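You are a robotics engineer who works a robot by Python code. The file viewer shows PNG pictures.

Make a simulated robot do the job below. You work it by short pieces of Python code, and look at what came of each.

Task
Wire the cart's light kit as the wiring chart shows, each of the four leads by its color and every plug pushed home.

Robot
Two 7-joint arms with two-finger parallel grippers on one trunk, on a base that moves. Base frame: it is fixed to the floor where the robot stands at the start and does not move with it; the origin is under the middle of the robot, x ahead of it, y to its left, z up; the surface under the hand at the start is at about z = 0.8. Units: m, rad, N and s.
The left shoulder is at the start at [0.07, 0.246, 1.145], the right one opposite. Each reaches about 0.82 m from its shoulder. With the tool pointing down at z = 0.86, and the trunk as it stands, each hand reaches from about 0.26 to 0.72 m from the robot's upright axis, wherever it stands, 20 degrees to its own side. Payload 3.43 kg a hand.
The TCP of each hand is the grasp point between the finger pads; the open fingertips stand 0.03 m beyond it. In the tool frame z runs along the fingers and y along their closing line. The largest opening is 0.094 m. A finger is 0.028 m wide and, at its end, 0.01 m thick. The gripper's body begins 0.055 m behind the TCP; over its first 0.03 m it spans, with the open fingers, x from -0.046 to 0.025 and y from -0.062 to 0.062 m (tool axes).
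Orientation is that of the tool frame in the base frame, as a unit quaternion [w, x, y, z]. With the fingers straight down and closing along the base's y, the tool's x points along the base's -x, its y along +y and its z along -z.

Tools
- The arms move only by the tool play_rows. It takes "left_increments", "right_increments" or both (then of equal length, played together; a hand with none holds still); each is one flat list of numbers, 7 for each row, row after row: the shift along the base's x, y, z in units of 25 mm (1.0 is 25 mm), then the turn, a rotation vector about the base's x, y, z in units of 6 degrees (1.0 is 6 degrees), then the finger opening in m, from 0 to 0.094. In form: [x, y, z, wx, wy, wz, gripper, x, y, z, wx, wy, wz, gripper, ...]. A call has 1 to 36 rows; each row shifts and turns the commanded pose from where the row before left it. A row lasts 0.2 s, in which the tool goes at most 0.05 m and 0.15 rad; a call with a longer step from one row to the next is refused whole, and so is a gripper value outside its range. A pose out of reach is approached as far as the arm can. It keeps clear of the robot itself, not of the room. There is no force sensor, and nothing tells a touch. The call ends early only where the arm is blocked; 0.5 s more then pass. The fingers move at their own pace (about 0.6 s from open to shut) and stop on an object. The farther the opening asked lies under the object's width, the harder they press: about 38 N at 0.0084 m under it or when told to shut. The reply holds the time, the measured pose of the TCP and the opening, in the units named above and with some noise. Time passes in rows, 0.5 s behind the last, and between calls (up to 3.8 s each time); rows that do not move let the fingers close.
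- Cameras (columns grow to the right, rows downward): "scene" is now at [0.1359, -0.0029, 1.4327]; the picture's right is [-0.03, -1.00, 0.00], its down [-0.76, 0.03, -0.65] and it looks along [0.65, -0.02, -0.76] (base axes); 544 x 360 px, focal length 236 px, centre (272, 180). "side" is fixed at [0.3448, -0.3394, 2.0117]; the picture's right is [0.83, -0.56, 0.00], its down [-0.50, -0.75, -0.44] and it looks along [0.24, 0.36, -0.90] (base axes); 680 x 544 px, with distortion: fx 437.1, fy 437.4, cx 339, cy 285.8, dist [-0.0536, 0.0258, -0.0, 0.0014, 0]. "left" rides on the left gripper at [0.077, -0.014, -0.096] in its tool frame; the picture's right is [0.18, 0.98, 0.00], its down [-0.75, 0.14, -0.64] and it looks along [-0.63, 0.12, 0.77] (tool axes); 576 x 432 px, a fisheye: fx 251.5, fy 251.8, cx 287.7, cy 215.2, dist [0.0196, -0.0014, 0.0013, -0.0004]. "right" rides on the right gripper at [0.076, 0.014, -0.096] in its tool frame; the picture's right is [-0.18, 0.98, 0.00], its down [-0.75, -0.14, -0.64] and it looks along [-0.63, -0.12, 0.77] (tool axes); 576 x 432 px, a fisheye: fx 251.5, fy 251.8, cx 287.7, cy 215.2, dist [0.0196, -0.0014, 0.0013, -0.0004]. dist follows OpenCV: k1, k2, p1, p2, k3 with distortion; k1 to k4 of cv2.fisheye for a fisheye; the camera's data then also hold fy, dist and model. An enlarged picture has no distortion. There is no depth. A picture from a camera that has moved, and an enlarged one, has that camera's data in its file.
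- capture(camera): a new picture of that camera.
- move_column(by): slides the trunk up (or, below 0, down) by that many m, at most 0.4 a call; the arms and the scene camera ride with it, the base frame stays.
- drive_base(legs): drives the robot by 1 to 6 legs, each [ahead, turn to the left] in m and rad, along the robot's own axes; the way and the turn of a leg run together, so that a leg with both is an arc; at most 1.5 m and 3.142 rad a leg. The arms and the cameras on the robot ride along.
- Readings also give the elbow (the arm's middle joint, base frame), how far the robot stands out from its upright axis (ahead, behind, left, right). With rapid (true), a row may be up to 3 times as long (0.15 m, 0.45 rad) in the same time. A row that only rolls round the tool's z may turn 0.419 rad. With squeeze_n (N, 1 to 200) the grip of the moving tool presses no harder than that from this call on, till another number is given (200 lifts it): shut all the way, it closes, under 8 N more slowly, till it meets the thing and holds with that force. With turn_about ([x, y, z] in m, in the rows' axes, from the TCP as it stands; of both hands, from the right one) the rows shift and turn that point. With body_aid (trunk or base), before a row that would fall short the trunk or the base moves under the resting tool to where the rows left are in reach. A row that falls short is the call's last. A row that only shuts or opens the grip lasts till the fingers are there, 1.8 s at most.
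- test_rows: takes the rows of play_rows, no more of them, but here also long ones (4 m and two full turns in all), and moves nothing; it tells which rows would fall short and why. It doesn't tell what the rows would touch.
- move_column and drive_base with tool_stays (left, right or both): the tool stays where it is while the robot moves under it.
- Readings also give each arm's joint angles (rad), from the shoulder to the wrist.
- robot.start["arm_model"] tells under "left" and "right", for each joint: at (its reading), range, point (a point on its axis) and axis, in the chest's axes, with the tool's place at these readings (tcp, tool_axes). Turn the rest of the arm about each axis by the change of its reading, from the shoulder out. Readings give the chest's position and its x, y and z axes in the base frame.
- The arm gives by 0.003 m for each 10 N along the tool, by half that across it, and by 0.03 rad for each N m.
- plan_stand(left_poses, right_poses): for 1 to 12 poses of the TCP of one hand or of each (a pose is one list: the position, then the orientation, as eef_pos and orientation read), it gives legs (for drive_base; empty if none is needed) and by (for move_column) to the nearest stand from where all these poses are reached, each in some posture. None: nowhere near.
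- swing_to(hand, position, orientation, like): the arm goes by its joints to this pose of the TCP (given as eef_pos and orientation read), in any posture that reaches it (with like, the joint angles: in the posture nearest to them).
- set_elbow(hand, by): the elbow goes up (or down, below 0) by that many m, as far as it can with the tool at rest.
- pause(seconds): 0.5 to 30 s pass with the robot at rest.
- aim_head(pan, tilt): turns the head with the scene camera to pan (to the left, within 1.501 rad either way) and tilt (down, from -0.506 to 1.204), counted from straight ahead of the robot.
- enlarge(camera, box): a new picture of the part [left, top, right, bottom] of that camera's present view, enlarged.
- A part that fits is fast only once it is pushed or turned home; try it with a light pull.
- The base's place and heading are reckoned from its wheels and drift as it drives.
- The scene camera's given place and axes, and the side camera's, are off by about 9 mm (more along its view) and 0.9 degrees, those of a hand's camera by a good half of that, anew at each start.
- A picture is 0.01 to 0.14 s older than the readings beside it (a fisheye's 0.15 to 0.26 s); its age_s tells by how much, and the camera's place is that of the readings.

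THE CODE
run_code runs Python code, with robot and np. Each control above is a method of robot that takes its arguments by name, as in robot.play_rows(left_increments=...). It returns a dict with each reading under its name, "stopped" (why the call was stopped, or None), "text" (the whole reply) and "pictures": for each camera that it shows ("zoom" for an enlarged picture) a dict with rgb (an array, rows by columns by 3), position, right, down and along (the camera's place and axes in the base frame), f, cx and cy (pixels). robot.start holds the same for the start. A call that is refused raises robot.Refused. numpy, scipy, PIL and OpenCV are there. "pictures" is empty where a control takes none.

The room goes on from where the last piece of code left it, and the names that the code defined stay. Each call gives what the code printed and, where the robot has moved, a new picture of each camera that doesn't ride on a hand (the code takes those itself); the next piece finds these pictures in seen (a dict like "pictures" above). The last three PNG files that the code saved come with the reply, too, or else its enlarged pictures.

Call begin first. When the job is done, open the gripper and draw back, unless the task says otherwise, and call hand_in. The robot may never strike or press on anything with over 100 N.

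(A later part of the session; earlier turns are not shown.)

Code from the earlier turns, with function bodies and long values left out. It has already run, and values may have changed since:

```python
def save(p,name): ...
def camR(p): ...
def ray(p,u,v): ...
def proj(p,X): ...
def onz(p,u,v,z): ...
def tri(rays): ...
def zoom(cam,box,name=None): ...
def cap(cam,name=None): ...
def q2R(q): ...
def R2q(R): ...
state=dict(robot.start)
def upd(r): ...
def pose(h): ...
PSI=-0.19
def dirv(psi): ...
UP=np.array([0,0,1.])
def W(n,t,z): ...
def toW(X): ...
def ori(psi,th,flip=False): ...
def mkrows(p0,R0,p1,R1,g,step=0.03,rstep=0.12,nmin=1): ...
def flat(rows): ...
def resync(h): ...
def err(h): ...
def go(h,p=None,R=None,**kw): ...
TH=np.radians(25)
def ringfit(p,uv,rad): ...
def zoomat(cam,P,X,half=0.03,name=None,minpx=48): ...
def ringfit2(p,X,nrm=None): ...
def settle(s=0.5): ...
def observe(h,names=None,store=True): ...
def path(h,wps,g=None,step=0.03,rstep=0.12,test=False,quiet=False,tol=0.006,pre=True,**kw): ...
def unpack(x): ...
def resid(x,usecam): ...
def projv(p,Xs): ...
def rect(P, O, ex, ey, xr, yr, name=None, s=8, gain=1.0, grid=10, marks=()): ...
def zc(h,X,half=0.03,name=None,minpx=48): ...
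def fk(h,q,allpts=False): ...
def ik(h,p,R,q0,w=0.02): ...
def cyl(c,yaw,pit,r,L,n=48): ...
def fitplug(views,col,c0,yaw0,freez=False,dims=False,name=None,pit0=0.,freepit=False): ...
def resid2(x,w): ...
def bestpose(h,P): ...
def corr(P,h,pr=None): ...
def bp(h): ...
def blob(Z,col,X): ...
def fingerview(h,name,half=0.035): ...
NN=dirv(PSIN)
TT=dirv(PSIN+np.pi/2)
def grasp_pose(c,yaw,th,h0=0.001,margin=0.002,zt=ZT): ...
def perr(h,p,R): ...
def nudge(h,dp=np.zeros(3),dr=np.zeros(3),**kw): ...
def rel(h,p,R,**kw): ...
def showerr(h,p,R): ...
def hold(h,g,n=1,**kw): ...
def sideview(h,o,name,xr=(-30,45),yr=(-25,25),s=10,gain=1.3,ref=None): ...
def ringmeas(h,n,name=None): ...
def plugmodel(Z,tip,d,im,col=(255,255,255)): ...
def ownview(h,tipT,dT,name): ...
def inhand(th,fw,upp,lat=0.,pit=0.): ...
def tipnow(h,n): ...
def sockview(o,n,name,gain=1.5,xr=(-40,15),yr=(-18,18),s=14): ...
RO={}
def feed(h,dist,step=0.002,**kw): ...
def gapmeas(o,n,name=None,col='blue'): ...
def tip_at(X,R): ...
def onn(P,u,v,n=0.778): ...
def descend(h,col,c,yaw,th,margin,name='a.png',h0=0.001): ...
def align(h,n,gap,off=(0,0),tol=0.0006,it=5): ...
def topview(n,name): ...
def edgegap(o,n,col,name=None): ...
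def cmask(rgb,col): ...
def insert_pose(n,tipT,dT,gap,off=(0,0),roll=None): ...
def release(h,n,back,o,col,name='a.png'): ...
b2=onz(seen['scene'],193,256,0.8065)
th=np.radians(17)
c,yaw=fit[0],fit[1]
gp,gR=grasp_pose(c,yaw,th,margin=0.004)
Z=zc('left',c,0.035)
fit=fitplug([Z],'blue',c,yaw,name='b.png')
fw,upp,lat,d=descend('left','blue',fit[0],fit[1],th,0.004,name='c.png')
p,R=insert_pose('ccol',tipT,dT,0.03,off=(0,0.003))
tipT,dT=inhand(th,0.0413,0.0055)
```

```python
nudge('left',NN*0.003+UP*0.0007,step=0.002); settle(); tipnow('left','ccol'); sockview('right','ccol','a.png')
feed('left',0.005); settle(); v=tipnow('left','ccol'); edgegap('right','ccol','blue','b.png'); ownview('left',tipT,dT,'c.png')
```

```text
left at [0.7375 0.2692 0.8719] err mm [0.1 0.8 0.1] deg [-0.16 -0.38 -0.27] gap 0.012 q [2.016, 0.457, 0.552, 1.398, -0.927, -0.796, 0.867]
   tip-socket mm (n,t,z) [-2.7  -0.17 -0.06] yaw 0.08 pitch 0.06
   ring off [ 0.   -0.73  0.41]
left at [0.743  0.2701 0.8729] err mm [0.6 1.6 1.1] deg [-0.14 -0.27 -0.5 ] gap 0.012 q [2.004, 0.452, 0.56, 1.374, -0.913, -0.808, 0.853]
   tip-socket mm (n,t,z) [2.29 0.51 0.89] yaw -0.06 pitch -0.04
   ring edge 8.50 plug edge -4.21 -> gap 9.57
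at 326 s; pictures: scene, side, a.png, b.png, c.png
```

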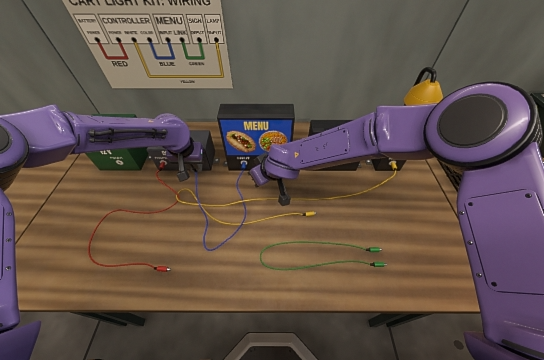

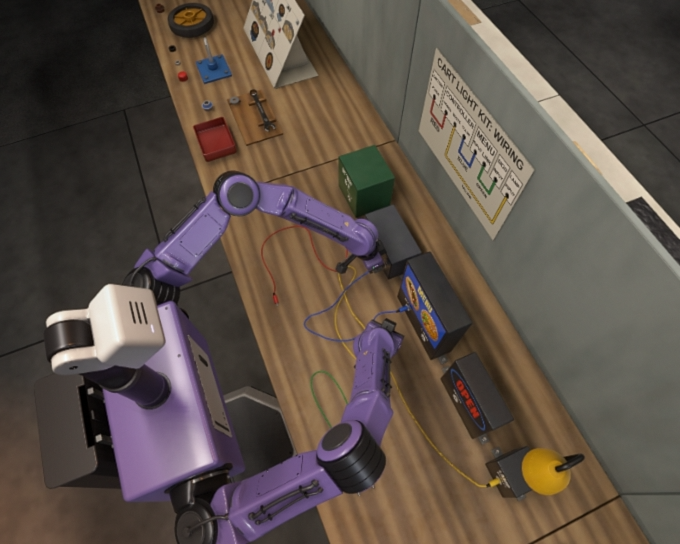

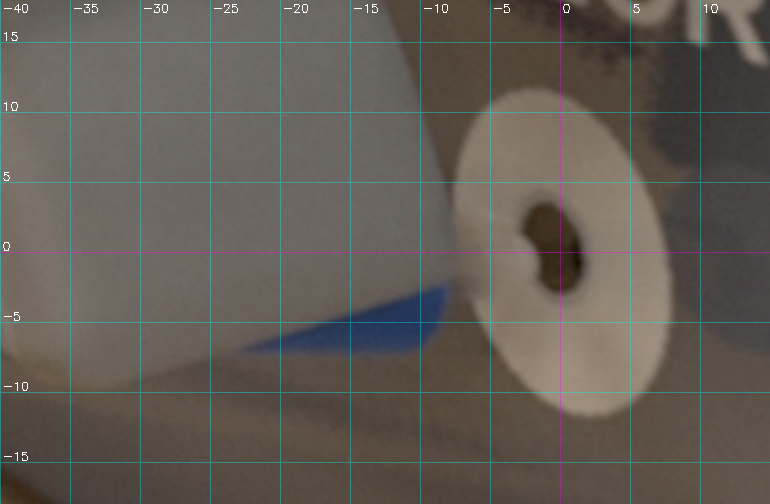

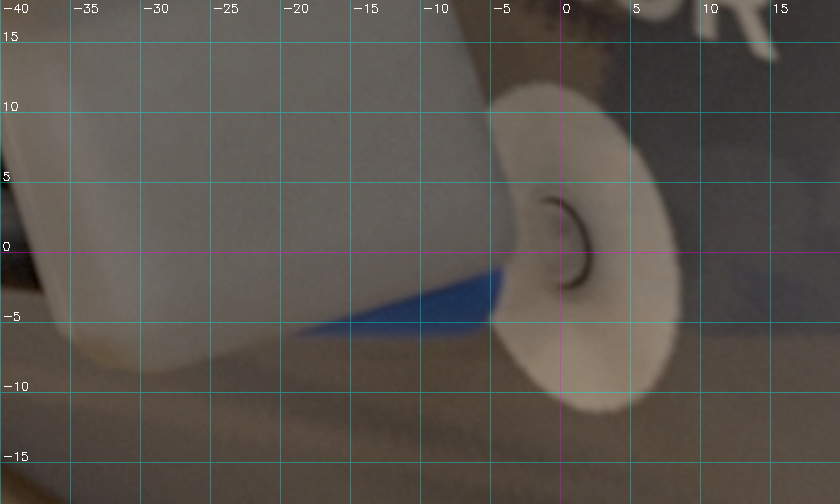

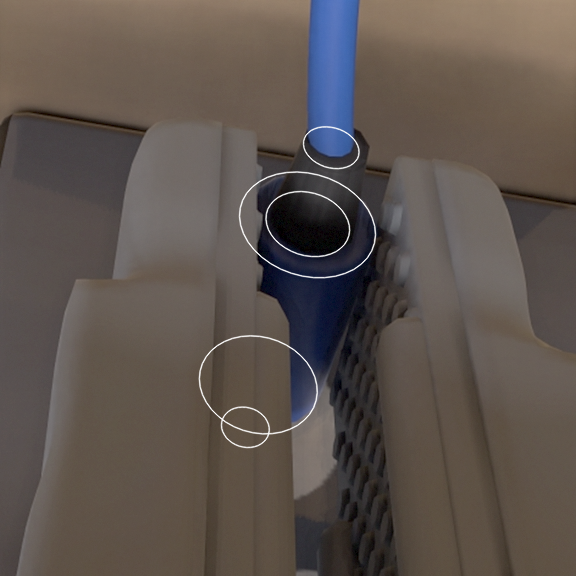

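```python
for dd in (0.005,0.005,0.003,0.0025):
    feed('left',dd); settle(); v=tipnow('left','ccol'); edgegap('right','ccol','blue','a.png')
ownview('left',tipT,dT,'b.png')
```

```text
left at [0.7447 0.2695 0.8739] err mm [-2.7  1.   2.1] deg [-0.08 -0.03 -0.26] gap 0.012 q [1.99, 0.449, 0.571, 1.349, -0.892, -0.824, 0.836]
   tip-socket mm (n,t,z) [3.74 0.66 1.1 ] yaw 0.09 pitch -0.31
   ring edge 7.71 plug edge -2.29 -> gap 6.83
left at [0.75   0.2698 0.8727] err mm [-2.3  1.3  0.9] deg [-0.09  0.08 -0.26] gap 0.012 q [1.972, 0.442, 0.581, 1.316, -0.876, -0.836, 0.82]
   tip-socket mm (n,t,z) [9.77 0.52 0.19] yaw 0.1 pitch -0.27
   ring edge 7.71 plug edge 2.93 -> gap 1.61
left at [0.7509 0.2687 0.8728] err mm [-4.5  0.2  1. ] deg [-0.2  0.3 -0.5] gap 0.012 q [1.965, 0.438, 0.586, 1.302, -0.864, -0.848, 0.81]
   tip-socket mm (n,t,z) [10.26  0.6   0.1 ] yaw -0.04 pitch -0.66
   ring edge 7.86 plug edge 3.50 -> gap 1.17
left at [0.7512 0.2686 0.8726] err mm [-6.7  0.1  0.8] deg [ 0.08  0.8  -0.34] gap 0.012 q [1.96, 0.433, 0.59, 1.29, -0.857, -0.857, 0.808]
   tip-socket mm (n,t,z) [10.12 -0.73 -0.38] yaw 0.11 pitch -1.03
   ring edge 7.64 plug edge 3.29 -> gap 1.15
at 331 s; pictures: scene, side, a.png, b.png
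```

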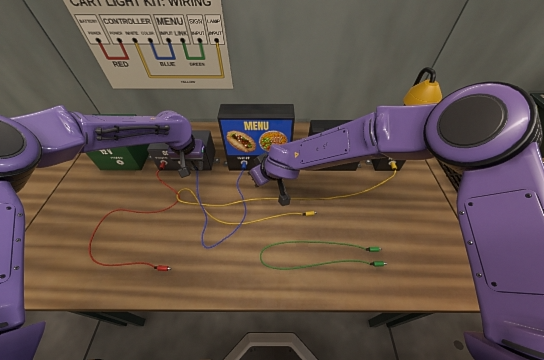

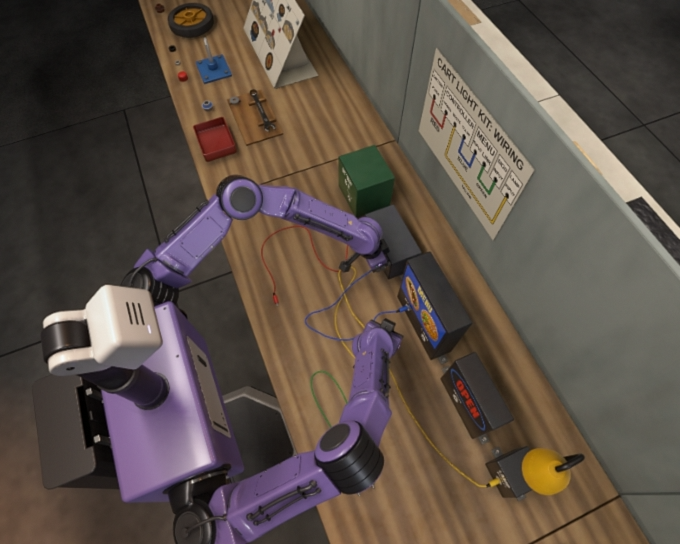

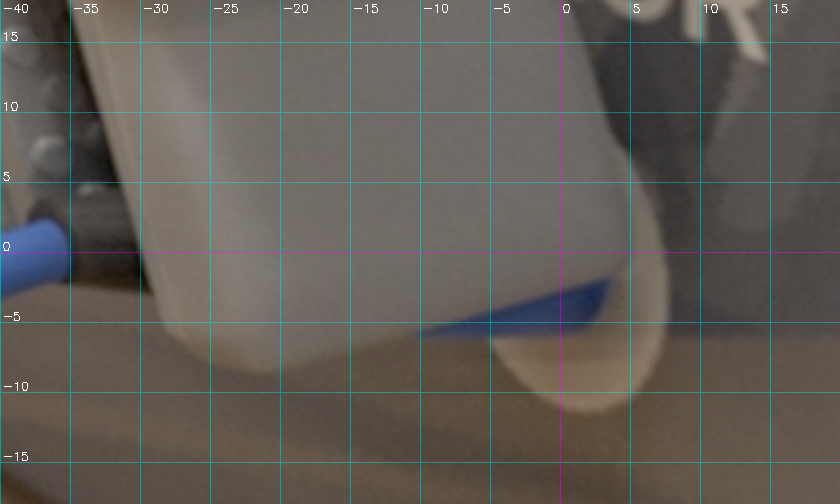

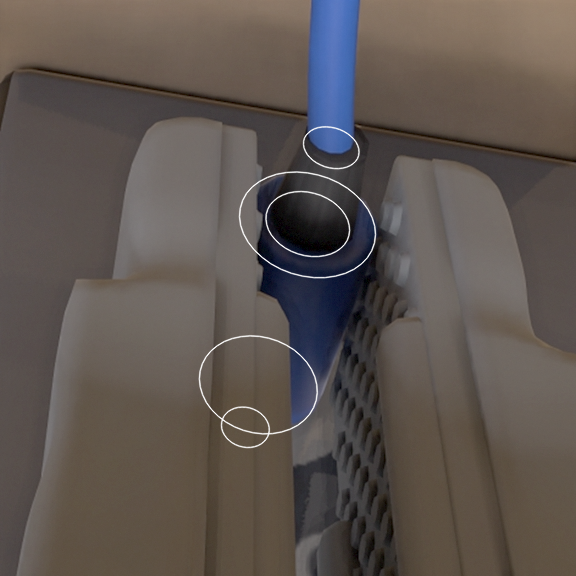

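```python
release('left','ccol',0.0075,'right','blue','a.png')
go('right',W(0.67,0.04,0.95)); go('right',W(0.60,-0.12,0.96),ori(PSI+np.radians(10),TH))
path('left',[(W(0.67,0.28,0.95),None),(W(0.50,0.33,0.93),ori(PSI-np.radians(45),np.radians(8)))],tol=0.008); settle()
r2=W(0.433,0.306,0.8065)
Z=zc('left',r2,0.04); fit=fitplug([Z],'red',r2,PSI-np.radians(93),name='b.png')
th=np.radians(23); c,yaw=fit[0],fit[1]
gp,gR=grasp_pose(c,yaw,th,margin=0.0035)
go('left',gp+UP*0.03,gR,tol=0.008); settle()
Z=zc('left',c,0.035); fit=fitplug([Z],'red',c,yaw)
fw,upp,lat,d=descend('left','red',fit[0],fit[1],th,0.0035,name='c.png',h0=0.0007)
```

```text
left at [0.7512 0.2692 0.8731] err mm [2.3 0.7 1.3] deg [-0.06 -0.26 -0.25] gap 0.012 q [1.984, 0.436, 0.565, 1.332, -0.887, -0.819, 0.833]
   tip-socket mm (n,t,z) [10.11 -0.17  0.18] yaw 0.24 pitch -0.01
left at [0.7513 0.2693 0.8732] err mm [0.4 0.8 1.4] deg [ 0.05 -0.25 -0.24] gap 0.012 q [1.979, 0.436, 0.571, 1.321, -0.88, -0.824, 0.826]
left gap 0.0269
left at [0.7312 0.2681 0.9074] err mm [ 0.3 -0.2  0.6] deg [ 0.08 -0.36 -0.35] gap 0.0269 q [2.107, 0.483, 0.553, 1.461, -0.895, -0.859, 0.887]
   ring edge 6.71 plug edge 2.64 -> gap 0.91
right at [0.6689 0.0389 0.9497] err mm [-1.1 -1.1 -0.3] deg [-0.07 -0.12 -0.22] gap 0.0 q [2.187, 0.171, 0.744, 1.712, 1.532, 0.466, -2.395]
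right at [ 0.5996 -0.1209  0.96  ] err mm [-0.4 -0.9  0. ] deg [ 0.12 -0.16 -0.03] gap 0.0 q [2.539, 0.391, 0.483, 2.135, 1.503, 0.625, -2.053]
left at [0.5016 0.3278 0.9301] err mm [ 1.6 -2.2  0.1] deg [-0.26 -0.33  0.04] gap 0.0269 q [2.85, 1.216, 0.099, 2.272, -1.086, -1.236, 0.297]
red centre [0.4337 0.3042 0.8065] yaw -94.5 pit 0.0 r 0.0065 L 0.026 rms [0.21]
left at [0.4362 0.3184 0.8634] err mm [ 1.3 -0.9 -0.7] deg [-0.3  -0.12 -0.2 ] gap 0.0269 q [2.92, 1.107, -0.326, 2.29, -0.813, -0.799, -1.154]
red centre [0.4336 0.3052 0.8065] yaw -94.2 pit 0.0 r 0.0065 L 0.026 rms [0.26]
left at [0.4327 0.3213 0.8403] err mm [-0.6 -0.1 -0.3] deg [-0.29 -0.28 -0.23] gap 0.0269 q [2.791, 1.077, -0.284, 2.269, -0.843, -0.696, -1.196]
   left to go mm [ 0.8 -0.1 -6.6] deg [-0.07  0.17  0.02]
red centre [0.4342 0.3051 0.8065] yaw -94.0 pit 0.0 r 0.0065 L 0.026 rms [0.26]
left at [0.436  0.3205 0.8343] err mm [ 1.4 -0.6  0.3] deg [-0.29  0.11 -0.44] gap 0.0269 q [2.742, 1.089, -0.248, 2.248, -0.852, -0.7, -1.189]
   left to go mm [-0.4 -0.5 -0.1] deg [-0.05 -0.36  0.32]
red centre [0.4344 0.3052 0.8065] yaw -94.0 pit 0.0 r 0.0065 L 0.026 rms [0.28]
   pin tip from rear corner: fw 39.7 up 5.7 lat 0.2
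at 347 s; pictures: scene, side, a.png, b.png, c.png
```

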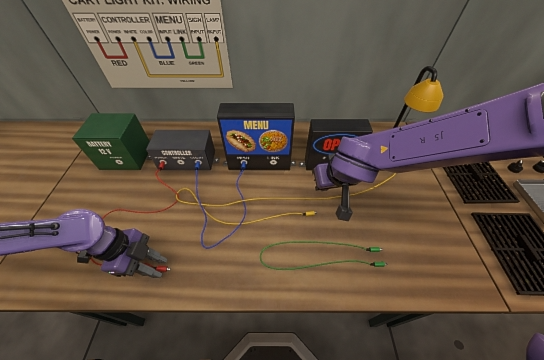

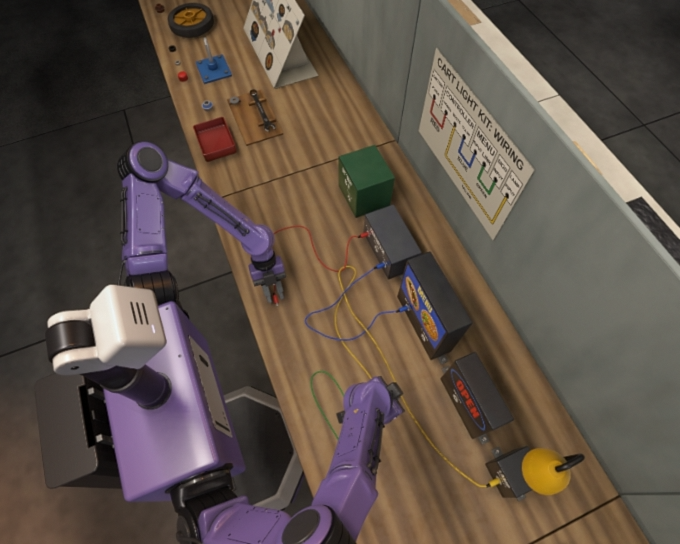

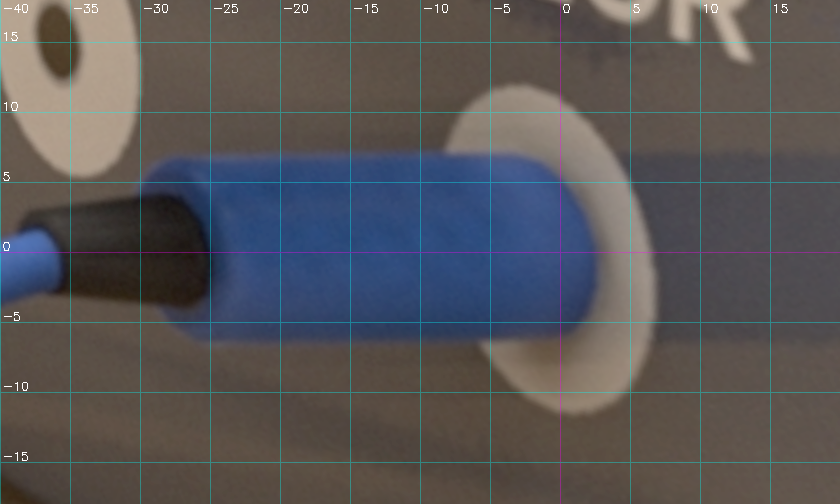

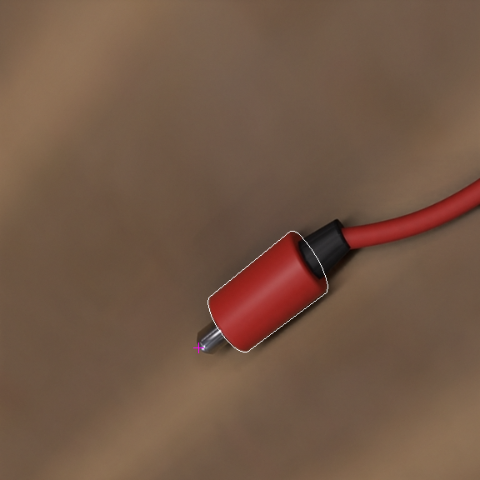

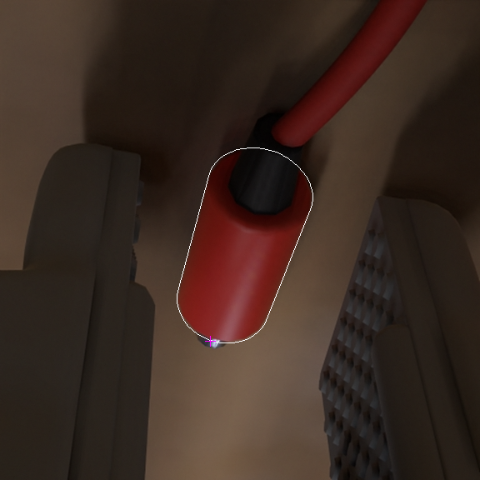

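```python
hold('left',0.0,3,squeeze_n=30); resync('left')
nudge('left',UP*0.06,step=0.01)
tipT,dT=inhand(th,fw,upp+0.0003)
p,R=insert_pose('bat',tipT,dT,0.045,off=(0.045,0.008))
path('left',[(W(0.50,0.45,0.93),ori(PSI-np.radians(60),th)),(W(0.61,0.56,0.91),ori(PSI-np.radians(20),th)),(p,R)],step=0.015,rstep=0.08,tol=0.008); settle()
X1=ringmeas('left','bat')
path('right',[(W(0.65,0.05,0.96),ori(PSI+np.radians(30),np.radians(32))),(W(0.68,0.21,0.945),ori(PSI+np.radians(46),np.radians(35))),(W(0.685,0.215,0.895),None)])
settle(); cap('right','a.png'); RO[('right','bat')]=ringmeas('right','bat')
p,R=insert_pose('bat',tipT,dT,0.03,off=(0,0.003)); rel('left',p,R,step=0.015,tol=0.008); settle()
sideview('left','right','b.png',xr=(-20,50),yr=(-15,30)); ownview('left',tipT,dT,'c.png')
for g_ in (-0.018,):
    p,R=insert_pose('bat',tipT,dT,g_); go('left',p,R,test=True)
```

```text
left gap 0.0117
left at [0.4363 0.3191 0.8927] err mm [ 0.3 -1.6 -1.4] deg [ 0.13  0.15 -0.13] gap 0.0117 q [2.958, 0.908, -0.34, 2.323, -0.557, -0.744, -1.314]
left at [0.6927 0.584  0.8808] err mm [-0.2 -0.5  0.8] deg [-0.05  0.17 -0.07] gap 0.0117 q [2.122, 0.532, -0.321, 1.169, 0.621, -0.681, -0.775]
left bat ring off mm [ 0.   -0.62 -0.15] r 11.12
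right at [0.6847 0.2163 0.8933] err mm [-0.3  1.3 -1.7] deg [ 0.03  0.13 -0.18] gap 0.0 q [1.777, -0.269, 0.923, 1.031, 1.665, 0.635, -2.775]
right bat ring off mm [-0.01  2.97  0.56] r 11.12
left at [0.7075 0.5384 0.8757] err mm [-0.7 -1.3  1.7] deg [ 0.18  0.12 -0.18] gap 0.0117 q [2.135, 0.447, -0.291, 1.257, 0.616, -0.586, -0.75]
TEST left every row is in reach
at 363 s; pictures: scene, side, a.png, b.png, c.png
```

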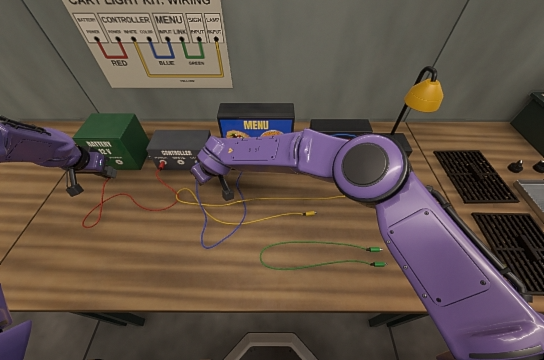

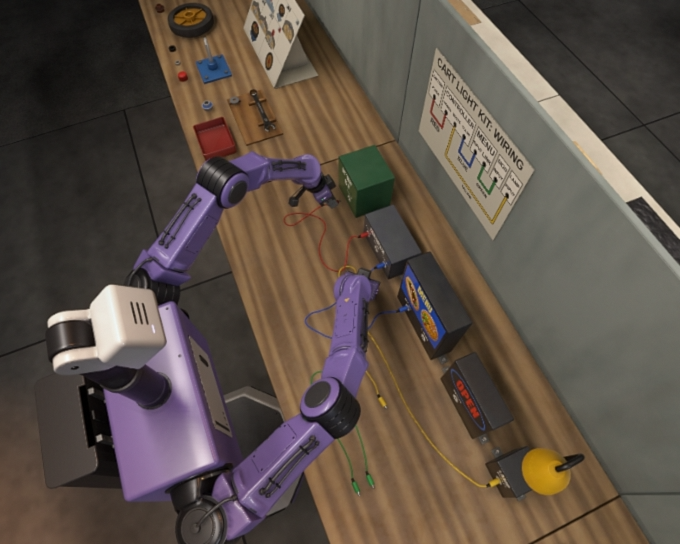

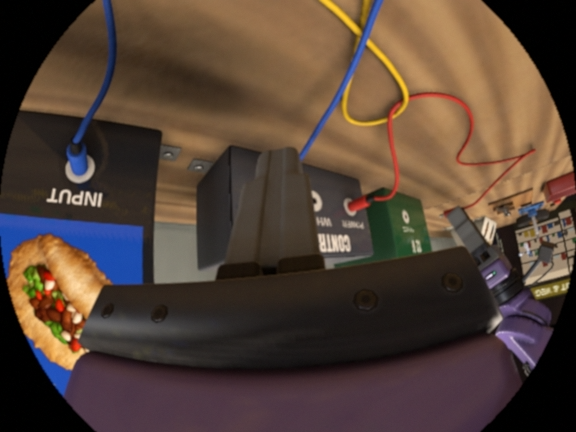

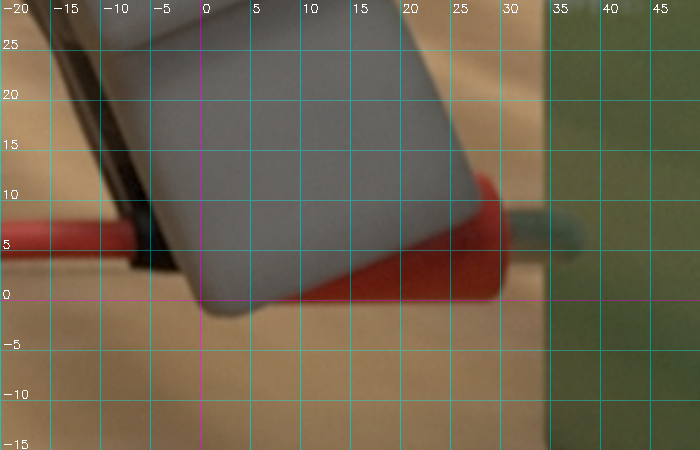

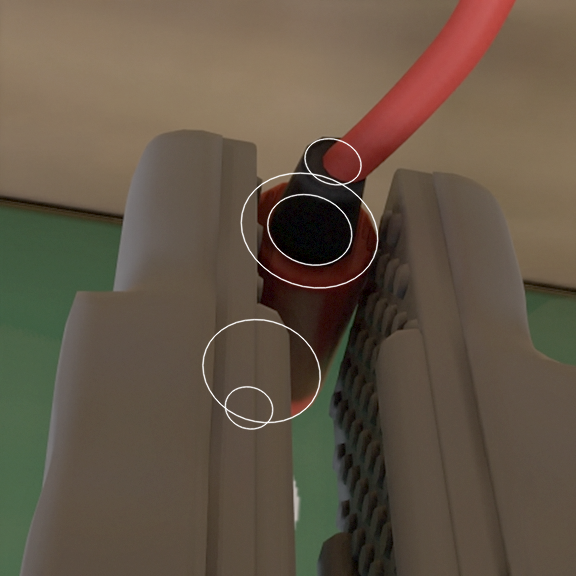

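```python
tipT,dT=inhand(th,0.0393,0.0060)
align('left','bat',0.014,(-0.0004,0),tol=0.001,it=2)
align('left','bat',0.004,(-0.0004,0))
sockview('right','bat','a.png'); topview('bat','b.png')
```

```text
tip-socket mm (n,t,z) [-14.1   -0.33  -0.53] yaw -0.2 pitch 0.21
   tip-socket mm (n,t,z) [-3.61  1.23 -0.99] yaw -0.14 pitch 0.21
   tip-socket mm (n,t,z) [-4.58  0.85 -0.62] yaw -0.19 pitch 0.19
   tip-socket mm (n,t,z) [-4.17 -1.46  1.02] yaw -0.18 pitch 0.17
   tip-socket mm (n,t,z) [-3.39 -1.13  0.3 ] yaw -0.18 pitch 0.16
   tip-socket mm (n,t,z) [-4.26  0.26 -1.5 ] yaw -0.15 pitch 0.17
at 369 s; pictures: scene, side, a.png, b.png
```

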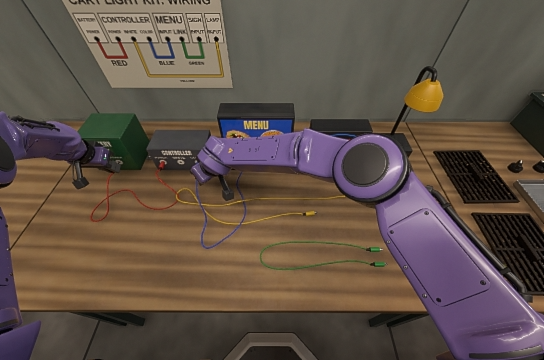

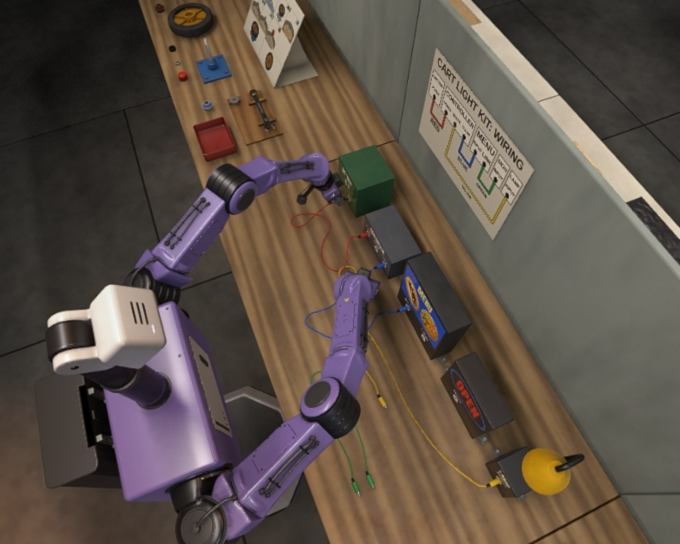

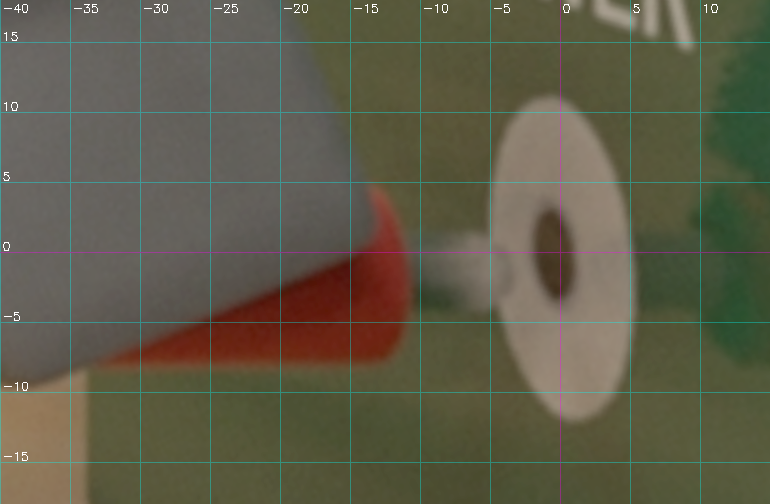

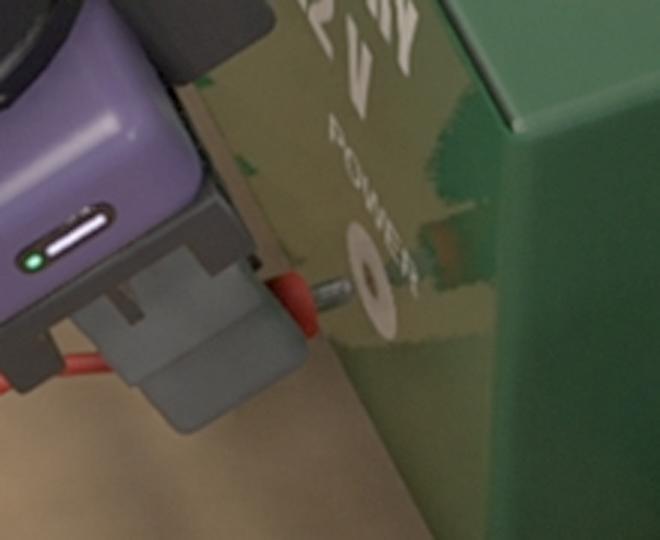

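```python
nudge('left',NN*0.0015+UP*0.0009-TT*0.0003,step=0.002); settle(); tipnow('left','bat'); sockview('right','bat','a.png'); topview('bat','b.png')
```

```text
left at [0.7337 0.539  0.8718] err mm [-1.9  0.2  0.1] deg [ 0.09  0.11 -0.31] gap 0.0117 q [2.028, 0.429, -0.264, 1.091, 0.628, -0.67, -0.661]
   tip-socket mm (n,t,z) [-3.35 -0.79  0.15] yaw -0.2 pitch 0.17
at 370 s; pictures: scene, side, a.png, b.png
```

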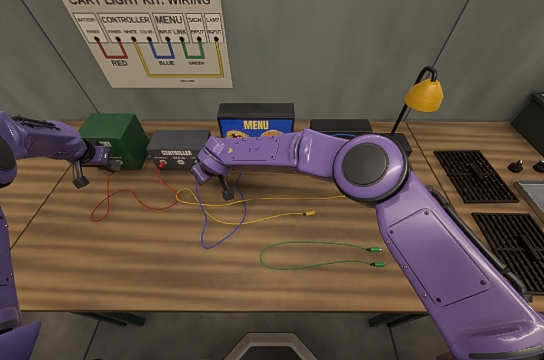

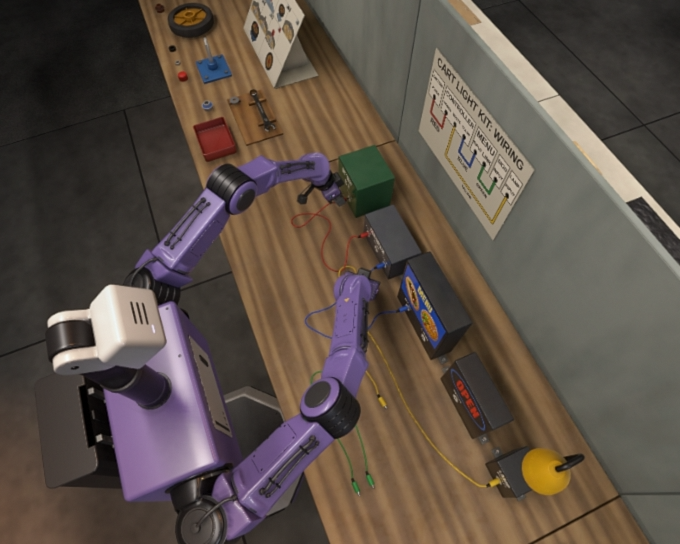

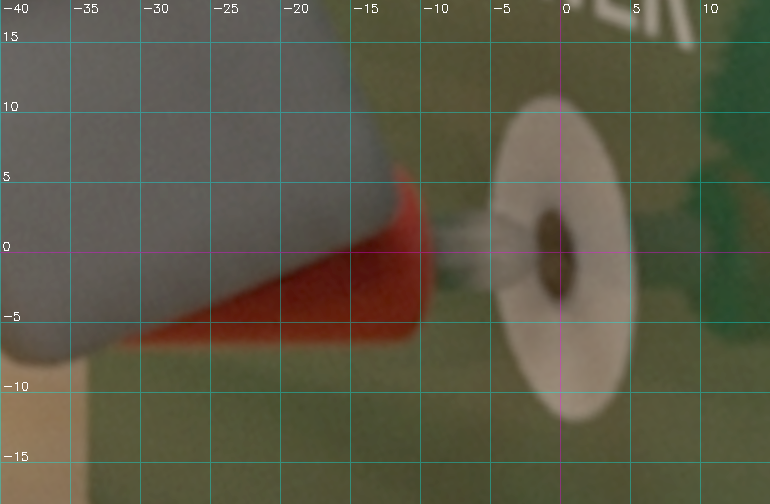

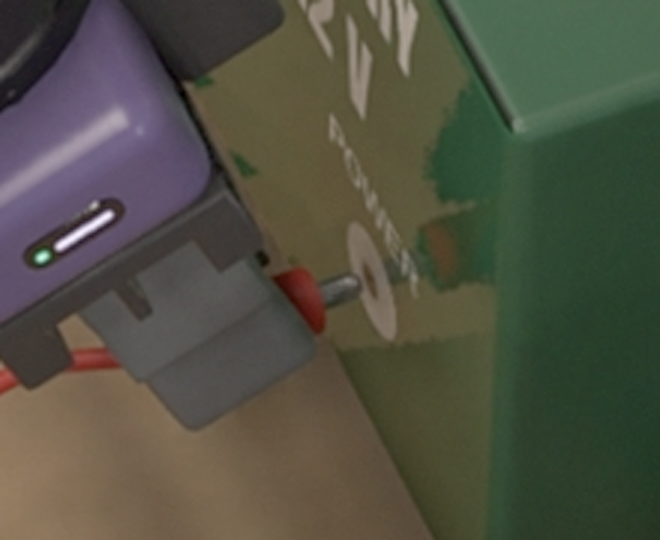

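```python
def pushhome(h,n,o,col):
    feed(h,0.006); settle(); v=tipnow(h,n); edgegap(o,n,col,'a.png')
    feed(h,0.004); settle(); v=tipnow(h,n)
    if v@NN<0.0022: print('NOT ENTERED'); return False
    for dd in (0.005,0.0035,0.0025):
        feed(h,dd); settle(); v=tipnow(h,n); edgegap(o,n,col,'b.png')
    ownview(h,tipT,dT,'c.png'); return True
pushhome('left','bat','right','red')
```

```text
left at [0.7389 0.5388 0.8728] err mm [-2.6 -0.   1.1] deg [-0.06  0.34 -0.22] gap 0.0117 q [2.007, 0.424, -0.262, 1.056, 0.63, -0.695, -0.639]
   tip-socket mm (n,t,z) [ 1.23 -0.59  0.34] yaw -0.23 pitch -0.08
   ring edge 3.79 plug edge -6.86 -> gap 8.58
left at [0.7418 0.5389 0.8725] err mm [-3.8  0.1  0.8] deg [-0.21  0.67 -0.25] gap 0.0117 q [1.993, 0.419, -0.262, 1.03, 0.63, -0.714, -0.616]
   tip-socket mm (n,t,z) [ 4.05 -0.6   0.62] yaw -0.12 pitch -0.39
left at [0.7464 0.5389 0.8737] err mm [-4.2  0.1  2. ] deg [-0.05  0.68 -0.45] gap 0.0117 q [1.969, 0.421, -0.257, 0.99, 0.634, -0.737, -0.6]
   tip-socket mm (n,t,z) [ 7.74 -0.08  0.96] yaw -0.3 pitch -0.4
   ring edge 6.07 plug edge 1.93 -> gap 2.08
left at [0.7467 0.5389 0.8738] err mm [-7.4  0.1  2.1] deg [-0.2   0.78 -0.36] gap 0.0117 q [1.958, 0.417, -0.257, 0.972, 0.634, -0.75, -0.585]
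   tip-socket mm (n,t,z) [ 8.44 -0.62  0.99] yaw -0.23 pitch -0.64
   ring edge 6.57 plug edge 2.64 -> gap 1.86
left at [0.7469 0.5389 0.8737] err mm [-9.7  0.1  2. ] deg [-0.21  1.14 -0.47] gap 0.0117 q [1.95, 0.417, -0.255, 0.958, 0.634, -0.764, -0.576]
   tip-socket mm (n,t,z) [ 9.07 -0.68  1.18] yaw -0.34 pitch -0.87
   ring edge 6.50 plug edge 2.57 -> gap 1.86
at 377 s; pictures: scene, side, a.png, b.png, c.png
```

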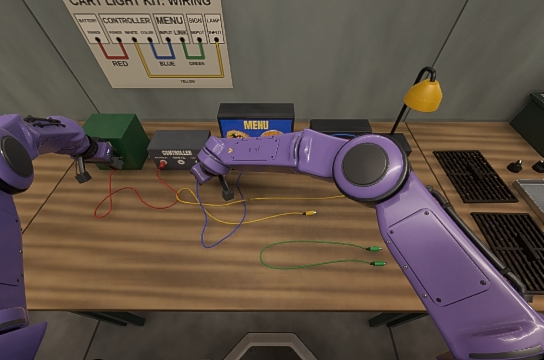

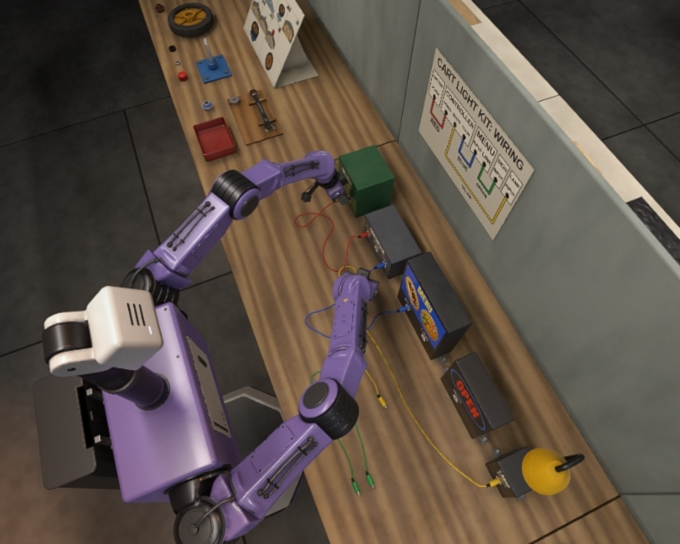

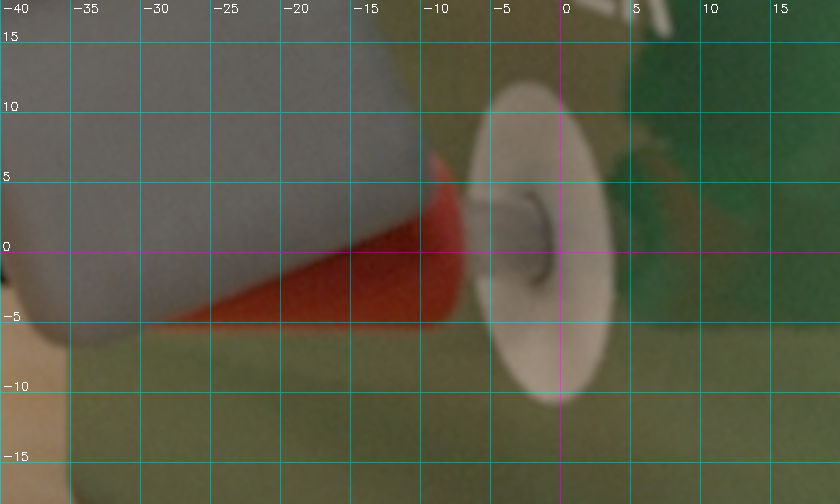

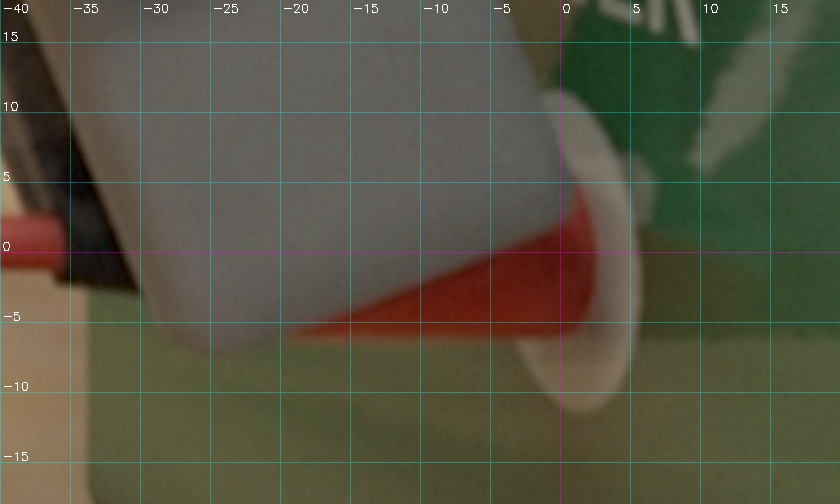

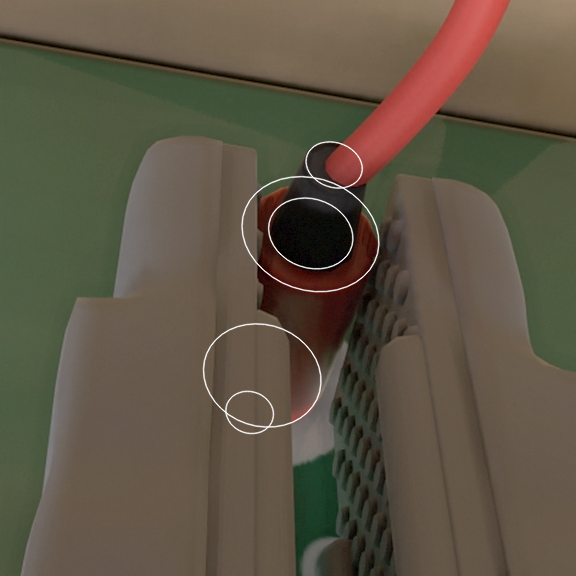

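```python
release('left','bat',0.008,'right','red','a.png')
go('right',W(0.67,0.20,0.96)); path('right',[(W(0.60,-0.1,0.98),ori(PSI+np.radians(10),TH)),(W(0.55,-0.36,1.0),ori(PSI-np.radians(15),TH))])
wps=[(W(0.65,0.52,0.96),None),(W(0.58,0.25,0.97),ori(PSI-np.radians(10),np.radians(10))),(W(0.62,-0.07,0.94),ori(PSI-np.radians(50),np.radians(8)))]
path('left',wps,tol=0.008); settle()
y1=W(0.598,-0.10,0.8065)
Z=zc('left',y1,0.04); fit=fitplug([Z],'yellow',y1,PSI-np.radians(92),name='b.png')
th=np.radians(17); c,yaw=fit[0],fit[1]
gp,gR=grasp_pose(c,yaw,th,margin=0.004)
path('left',[(gp+UP*0.03,gR),(gp,gR)],test=True)
```

```text
left at [0.7466 0.5396 0.8729] err mm [-0.5  0.8  1.2] deg [-0.04  0.32 -0.34] gap 0.0117 q [1.983, 0.422, -0.255, 1.011, 0.628, -0.717, -0.613]
   tip-socket mm (n,t,z) [7.99 0.14 0.07] yaw -0.23 pitch 0.02
left at [0.7462 0.5395 0.8719] err mm [-2.8  0.7  0.2] deg [-0.13  0.34 -0.46] gap 0.0117 q [1.974, 0.424, -0.251, 0.998, 0.63, -0.726, -0.607]
left gap 0.0269
left at [0.728  0.5379 0.9077] err mm [-1.1 -0.8  1. ] deg [-0.09  0.34 -0.1 ] gap 0.0269 q [2.131, 0.4, -0.319, 1.159, 0.635, -0.71, -0.634]
   ring edge 5.36 plug edge 2.21 -> gap 1.09
right at [0.6699 0.2016 0.9592] err mm [-0.1  1.6 -0.8] deg [-0.03  0.1  -0.32] gap 0.0 q [1.965, -0.173, 0.972, 1.23, 1.693, 0.682, -2.738]
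right at [ 0.5477 -0.3601  1.0001] err mm [-2.3 -0.1  0.1] deg [ 0.48 -0.26  0.18] gap 0.0 q [2.862, 1.765, 0.436, 2.281, 0.611, 1.838, -2.852]
left at [ 0.6198 -0.0691  0.9409] err mm [-0.2  0.9  0.9] deg [ 0.34  0.13 -0.21] gap 0.0269 q [2.201, -0.265, 0.693, 1.297, -0.223, -1.012, 0.3]
yellow centre [ 0.602  -0.0978  0.8065] yaw -82.2 pit 0.0 r 0.0065 L 0.026 rms [0.15]
TEST left every row is in reach
at 395 s; pictures: scene, side, a.png, b.png
```

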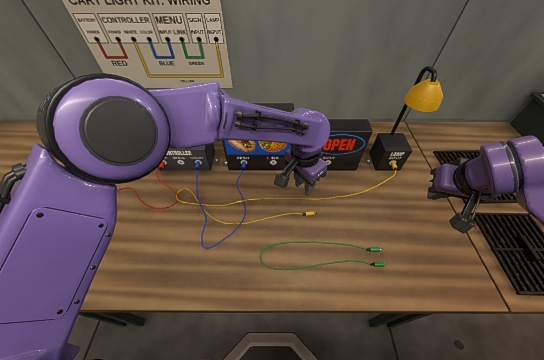

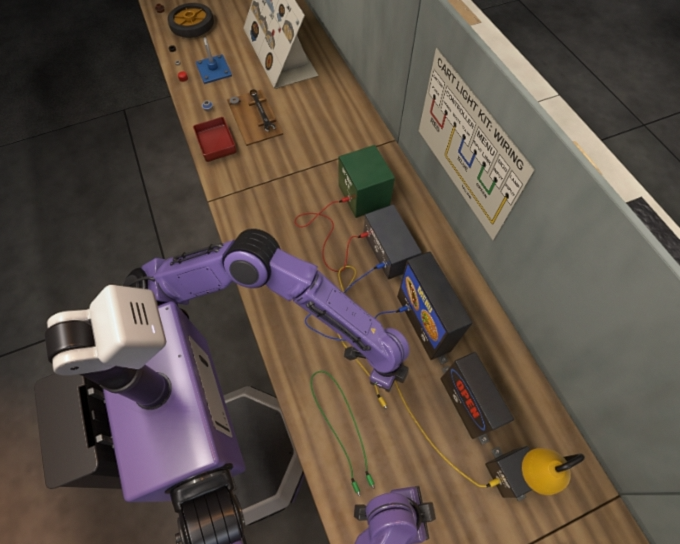

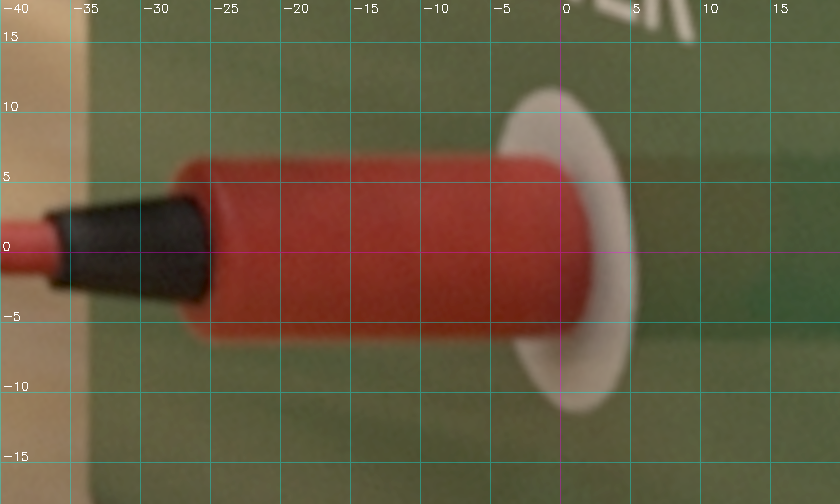

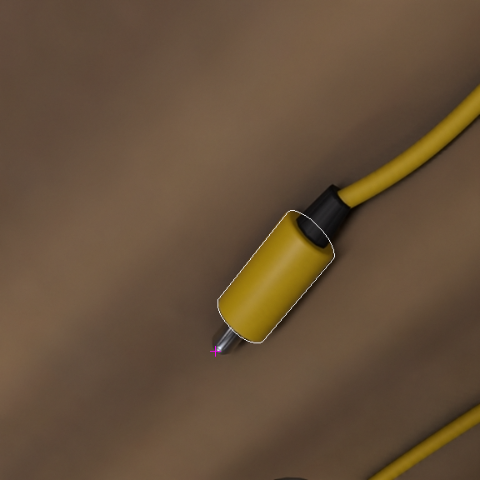

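```python
print('right elbow',toW(np.array(state['right_elbow'])))
go('left',gp+UP*0.03,gR,tol=0.008); settle()
Z=zc('left',c,0.035); f2=fitplug([Z],'yellow',c,yaw,name='a.png')
rel('left',gp+UP*0.006,gR,step=0.01); settle(); showerr('left',gp,gR)
rel('left',gp,gR,step=0.004); settle(); showerr('left',gp,gR)
p,R=bp('left'); v=c+dirv(yaw)*0.023-(p+R@[0.014,0,0.03]); print(v@dirv(yaw),v[2],v@R[:,1])
tipT,dT=inhand(th,v@dirv(yaw),v[2],v@R[:,1]); ownview('left',tipT,dT,'b.png')
```

```text
right elbow [ 0.1925 -0.5121  1.0951]
left at [ 0.6012 -0.0862  0.8654] err mm [ 1.  -1.5  1.6] deg [ 0.19 -0.21 -0.14] gap 0.0269 q [1.97, -0.152, 0.766, 1.361, -0.492, -0.75, -0.279]
yellow centre [ 0.6034 -0.0993  0.8065] yaw -81.5 pit 0.0 r 0.0065 L 0.026 rms [0.23]
left at [ 0.5981 -0.083   0.8387] err mm [-0.5  0.8  0.9] deg [ 0.05 -0.04 -0.25] gap 0.0269 q [1.922, -0.168, 0.737, 1.349, -0.517, -0.695, -0.297]
   left to go mm [ 1.4 -1.1 -5.2] deg [ 0.16 -0.04  0.2 ]
left at [ 0.5998 -0.0851  0.8356] err mm [-0.4 -0.1  3. ] deg [-0.13  0.   -0.36] gap 0.0269 q [1.904, -0.173, 0.733, 1.328, -0.518, -0.696, -0.305]
   left to go mm [-0.2  0.3 -1.4] deg [ 0.18 -0.02  0.22]
0.040393669453529124 0.004070852651292367 2.9752667350486642e-05
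at 400 s; pictures: scene, side, a.png, b.png
```

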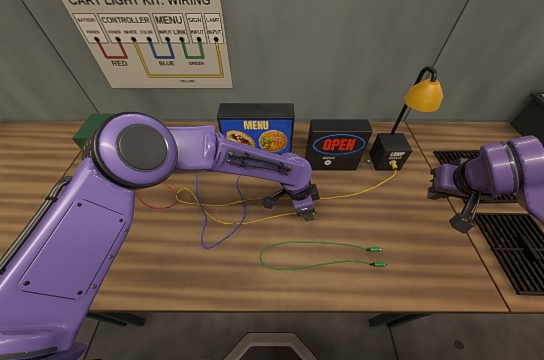

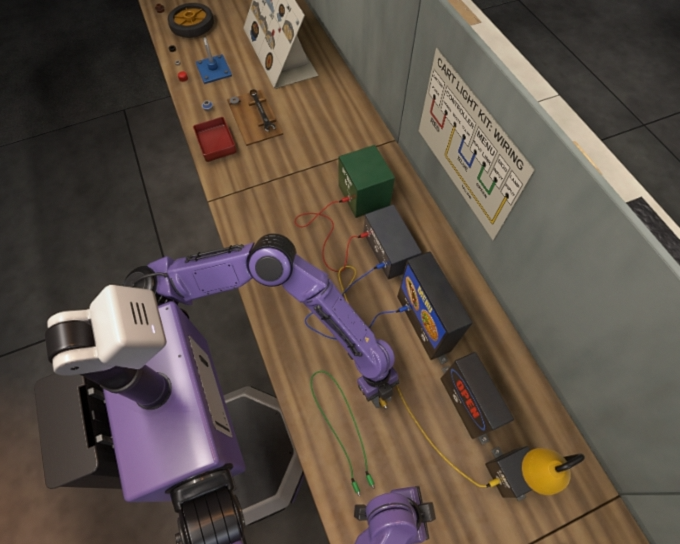

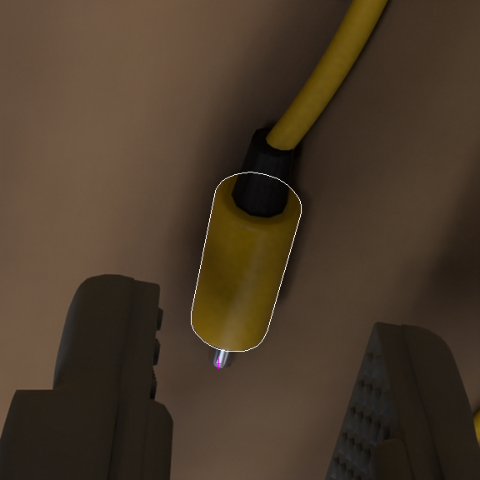

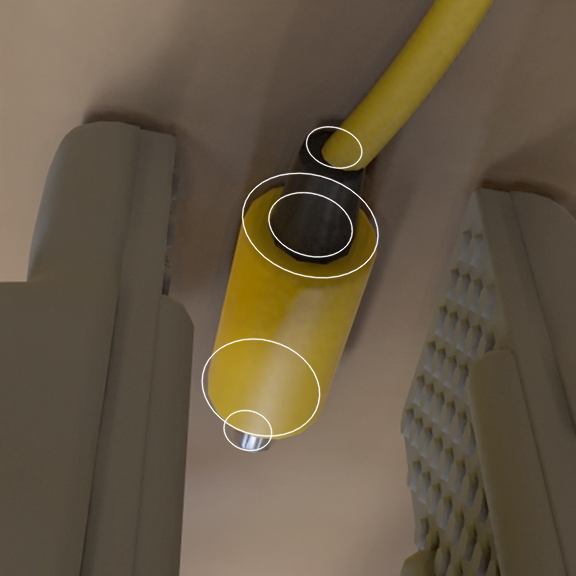

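```python
nudge('left',-UP*0.0012); settle()
p,R=bp('left'); v=c+dirv(yaw)*0.023-(p+R@[0.014,0,0.03]); print(v@dirv(yaw),v[2],v@R[:,1])
hold('left',0.0,3,squeeze_n=30); resync('left')
nudge('left',UP*0.07,step=0.01)
tipT,dT=inhand(th,v@dirv(yaw)+0.001,v[2]+0.0005)
path('left',[(W(0.64,0.03,0.93),ori(PSI-np.radians(40),th)),(W(0.66,0.2,0.925),ori(PSI-np.radians(5),th))],step=0.015,rstep=0.08,tol=0.008); settle()
zoom('scene',[130,160,290,266],'a.png')
p,R=insert_pose('cwhite',tipT,dT,0.05,off=(0.0,0.035))
go('left',p,R,step=0.01,tol=0.008); settle()
zoom('scene',[130,160,290,266],'b.png'); ownview('left',tipT,dT,'c.png')
```

```text
left at [ 0.6    -0.0848  0.8339] err mm [-0.1  0.1  2.5] deg [-0.11 -0.01 -0.44] gap 0.0269 q [1.901, -0.175, 0.733, 1.325, -0.518, -0.695, -0.305]
0.039756791102538436 0.0048330438970316525 -0.000832788282285374
left gap 0.0112
left at [ 0.5996 -0.0847  0.9033] err mm [-0.4  0.7 -0.1] deg [0. 0. 0.] gap 0.0112 q [2.04, -0.113, 0.817, 1.398, -0.468, -0.82, -0.244]
left at [0.6596 0.1997 0.9258] err mm [-0.4 -0.3  0.8] deg [ 0.01 -0.06  0.32] gap 0.0112 q [2.454, 0.026, 0.194, 1.805, -0.298, -0.447, 0.503]
left at [0.6901 0.3295 0.9069] err mm [-1.2  0.1 -0.4] deg [-0.06  0.13  0.15] gap 0.0112 q [2.354, 0.29, 0.063, 1.651, -0.332, -0.504, 0.325]
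at 413 s; pictures: scene, side, a.png, b.png, c.png
```

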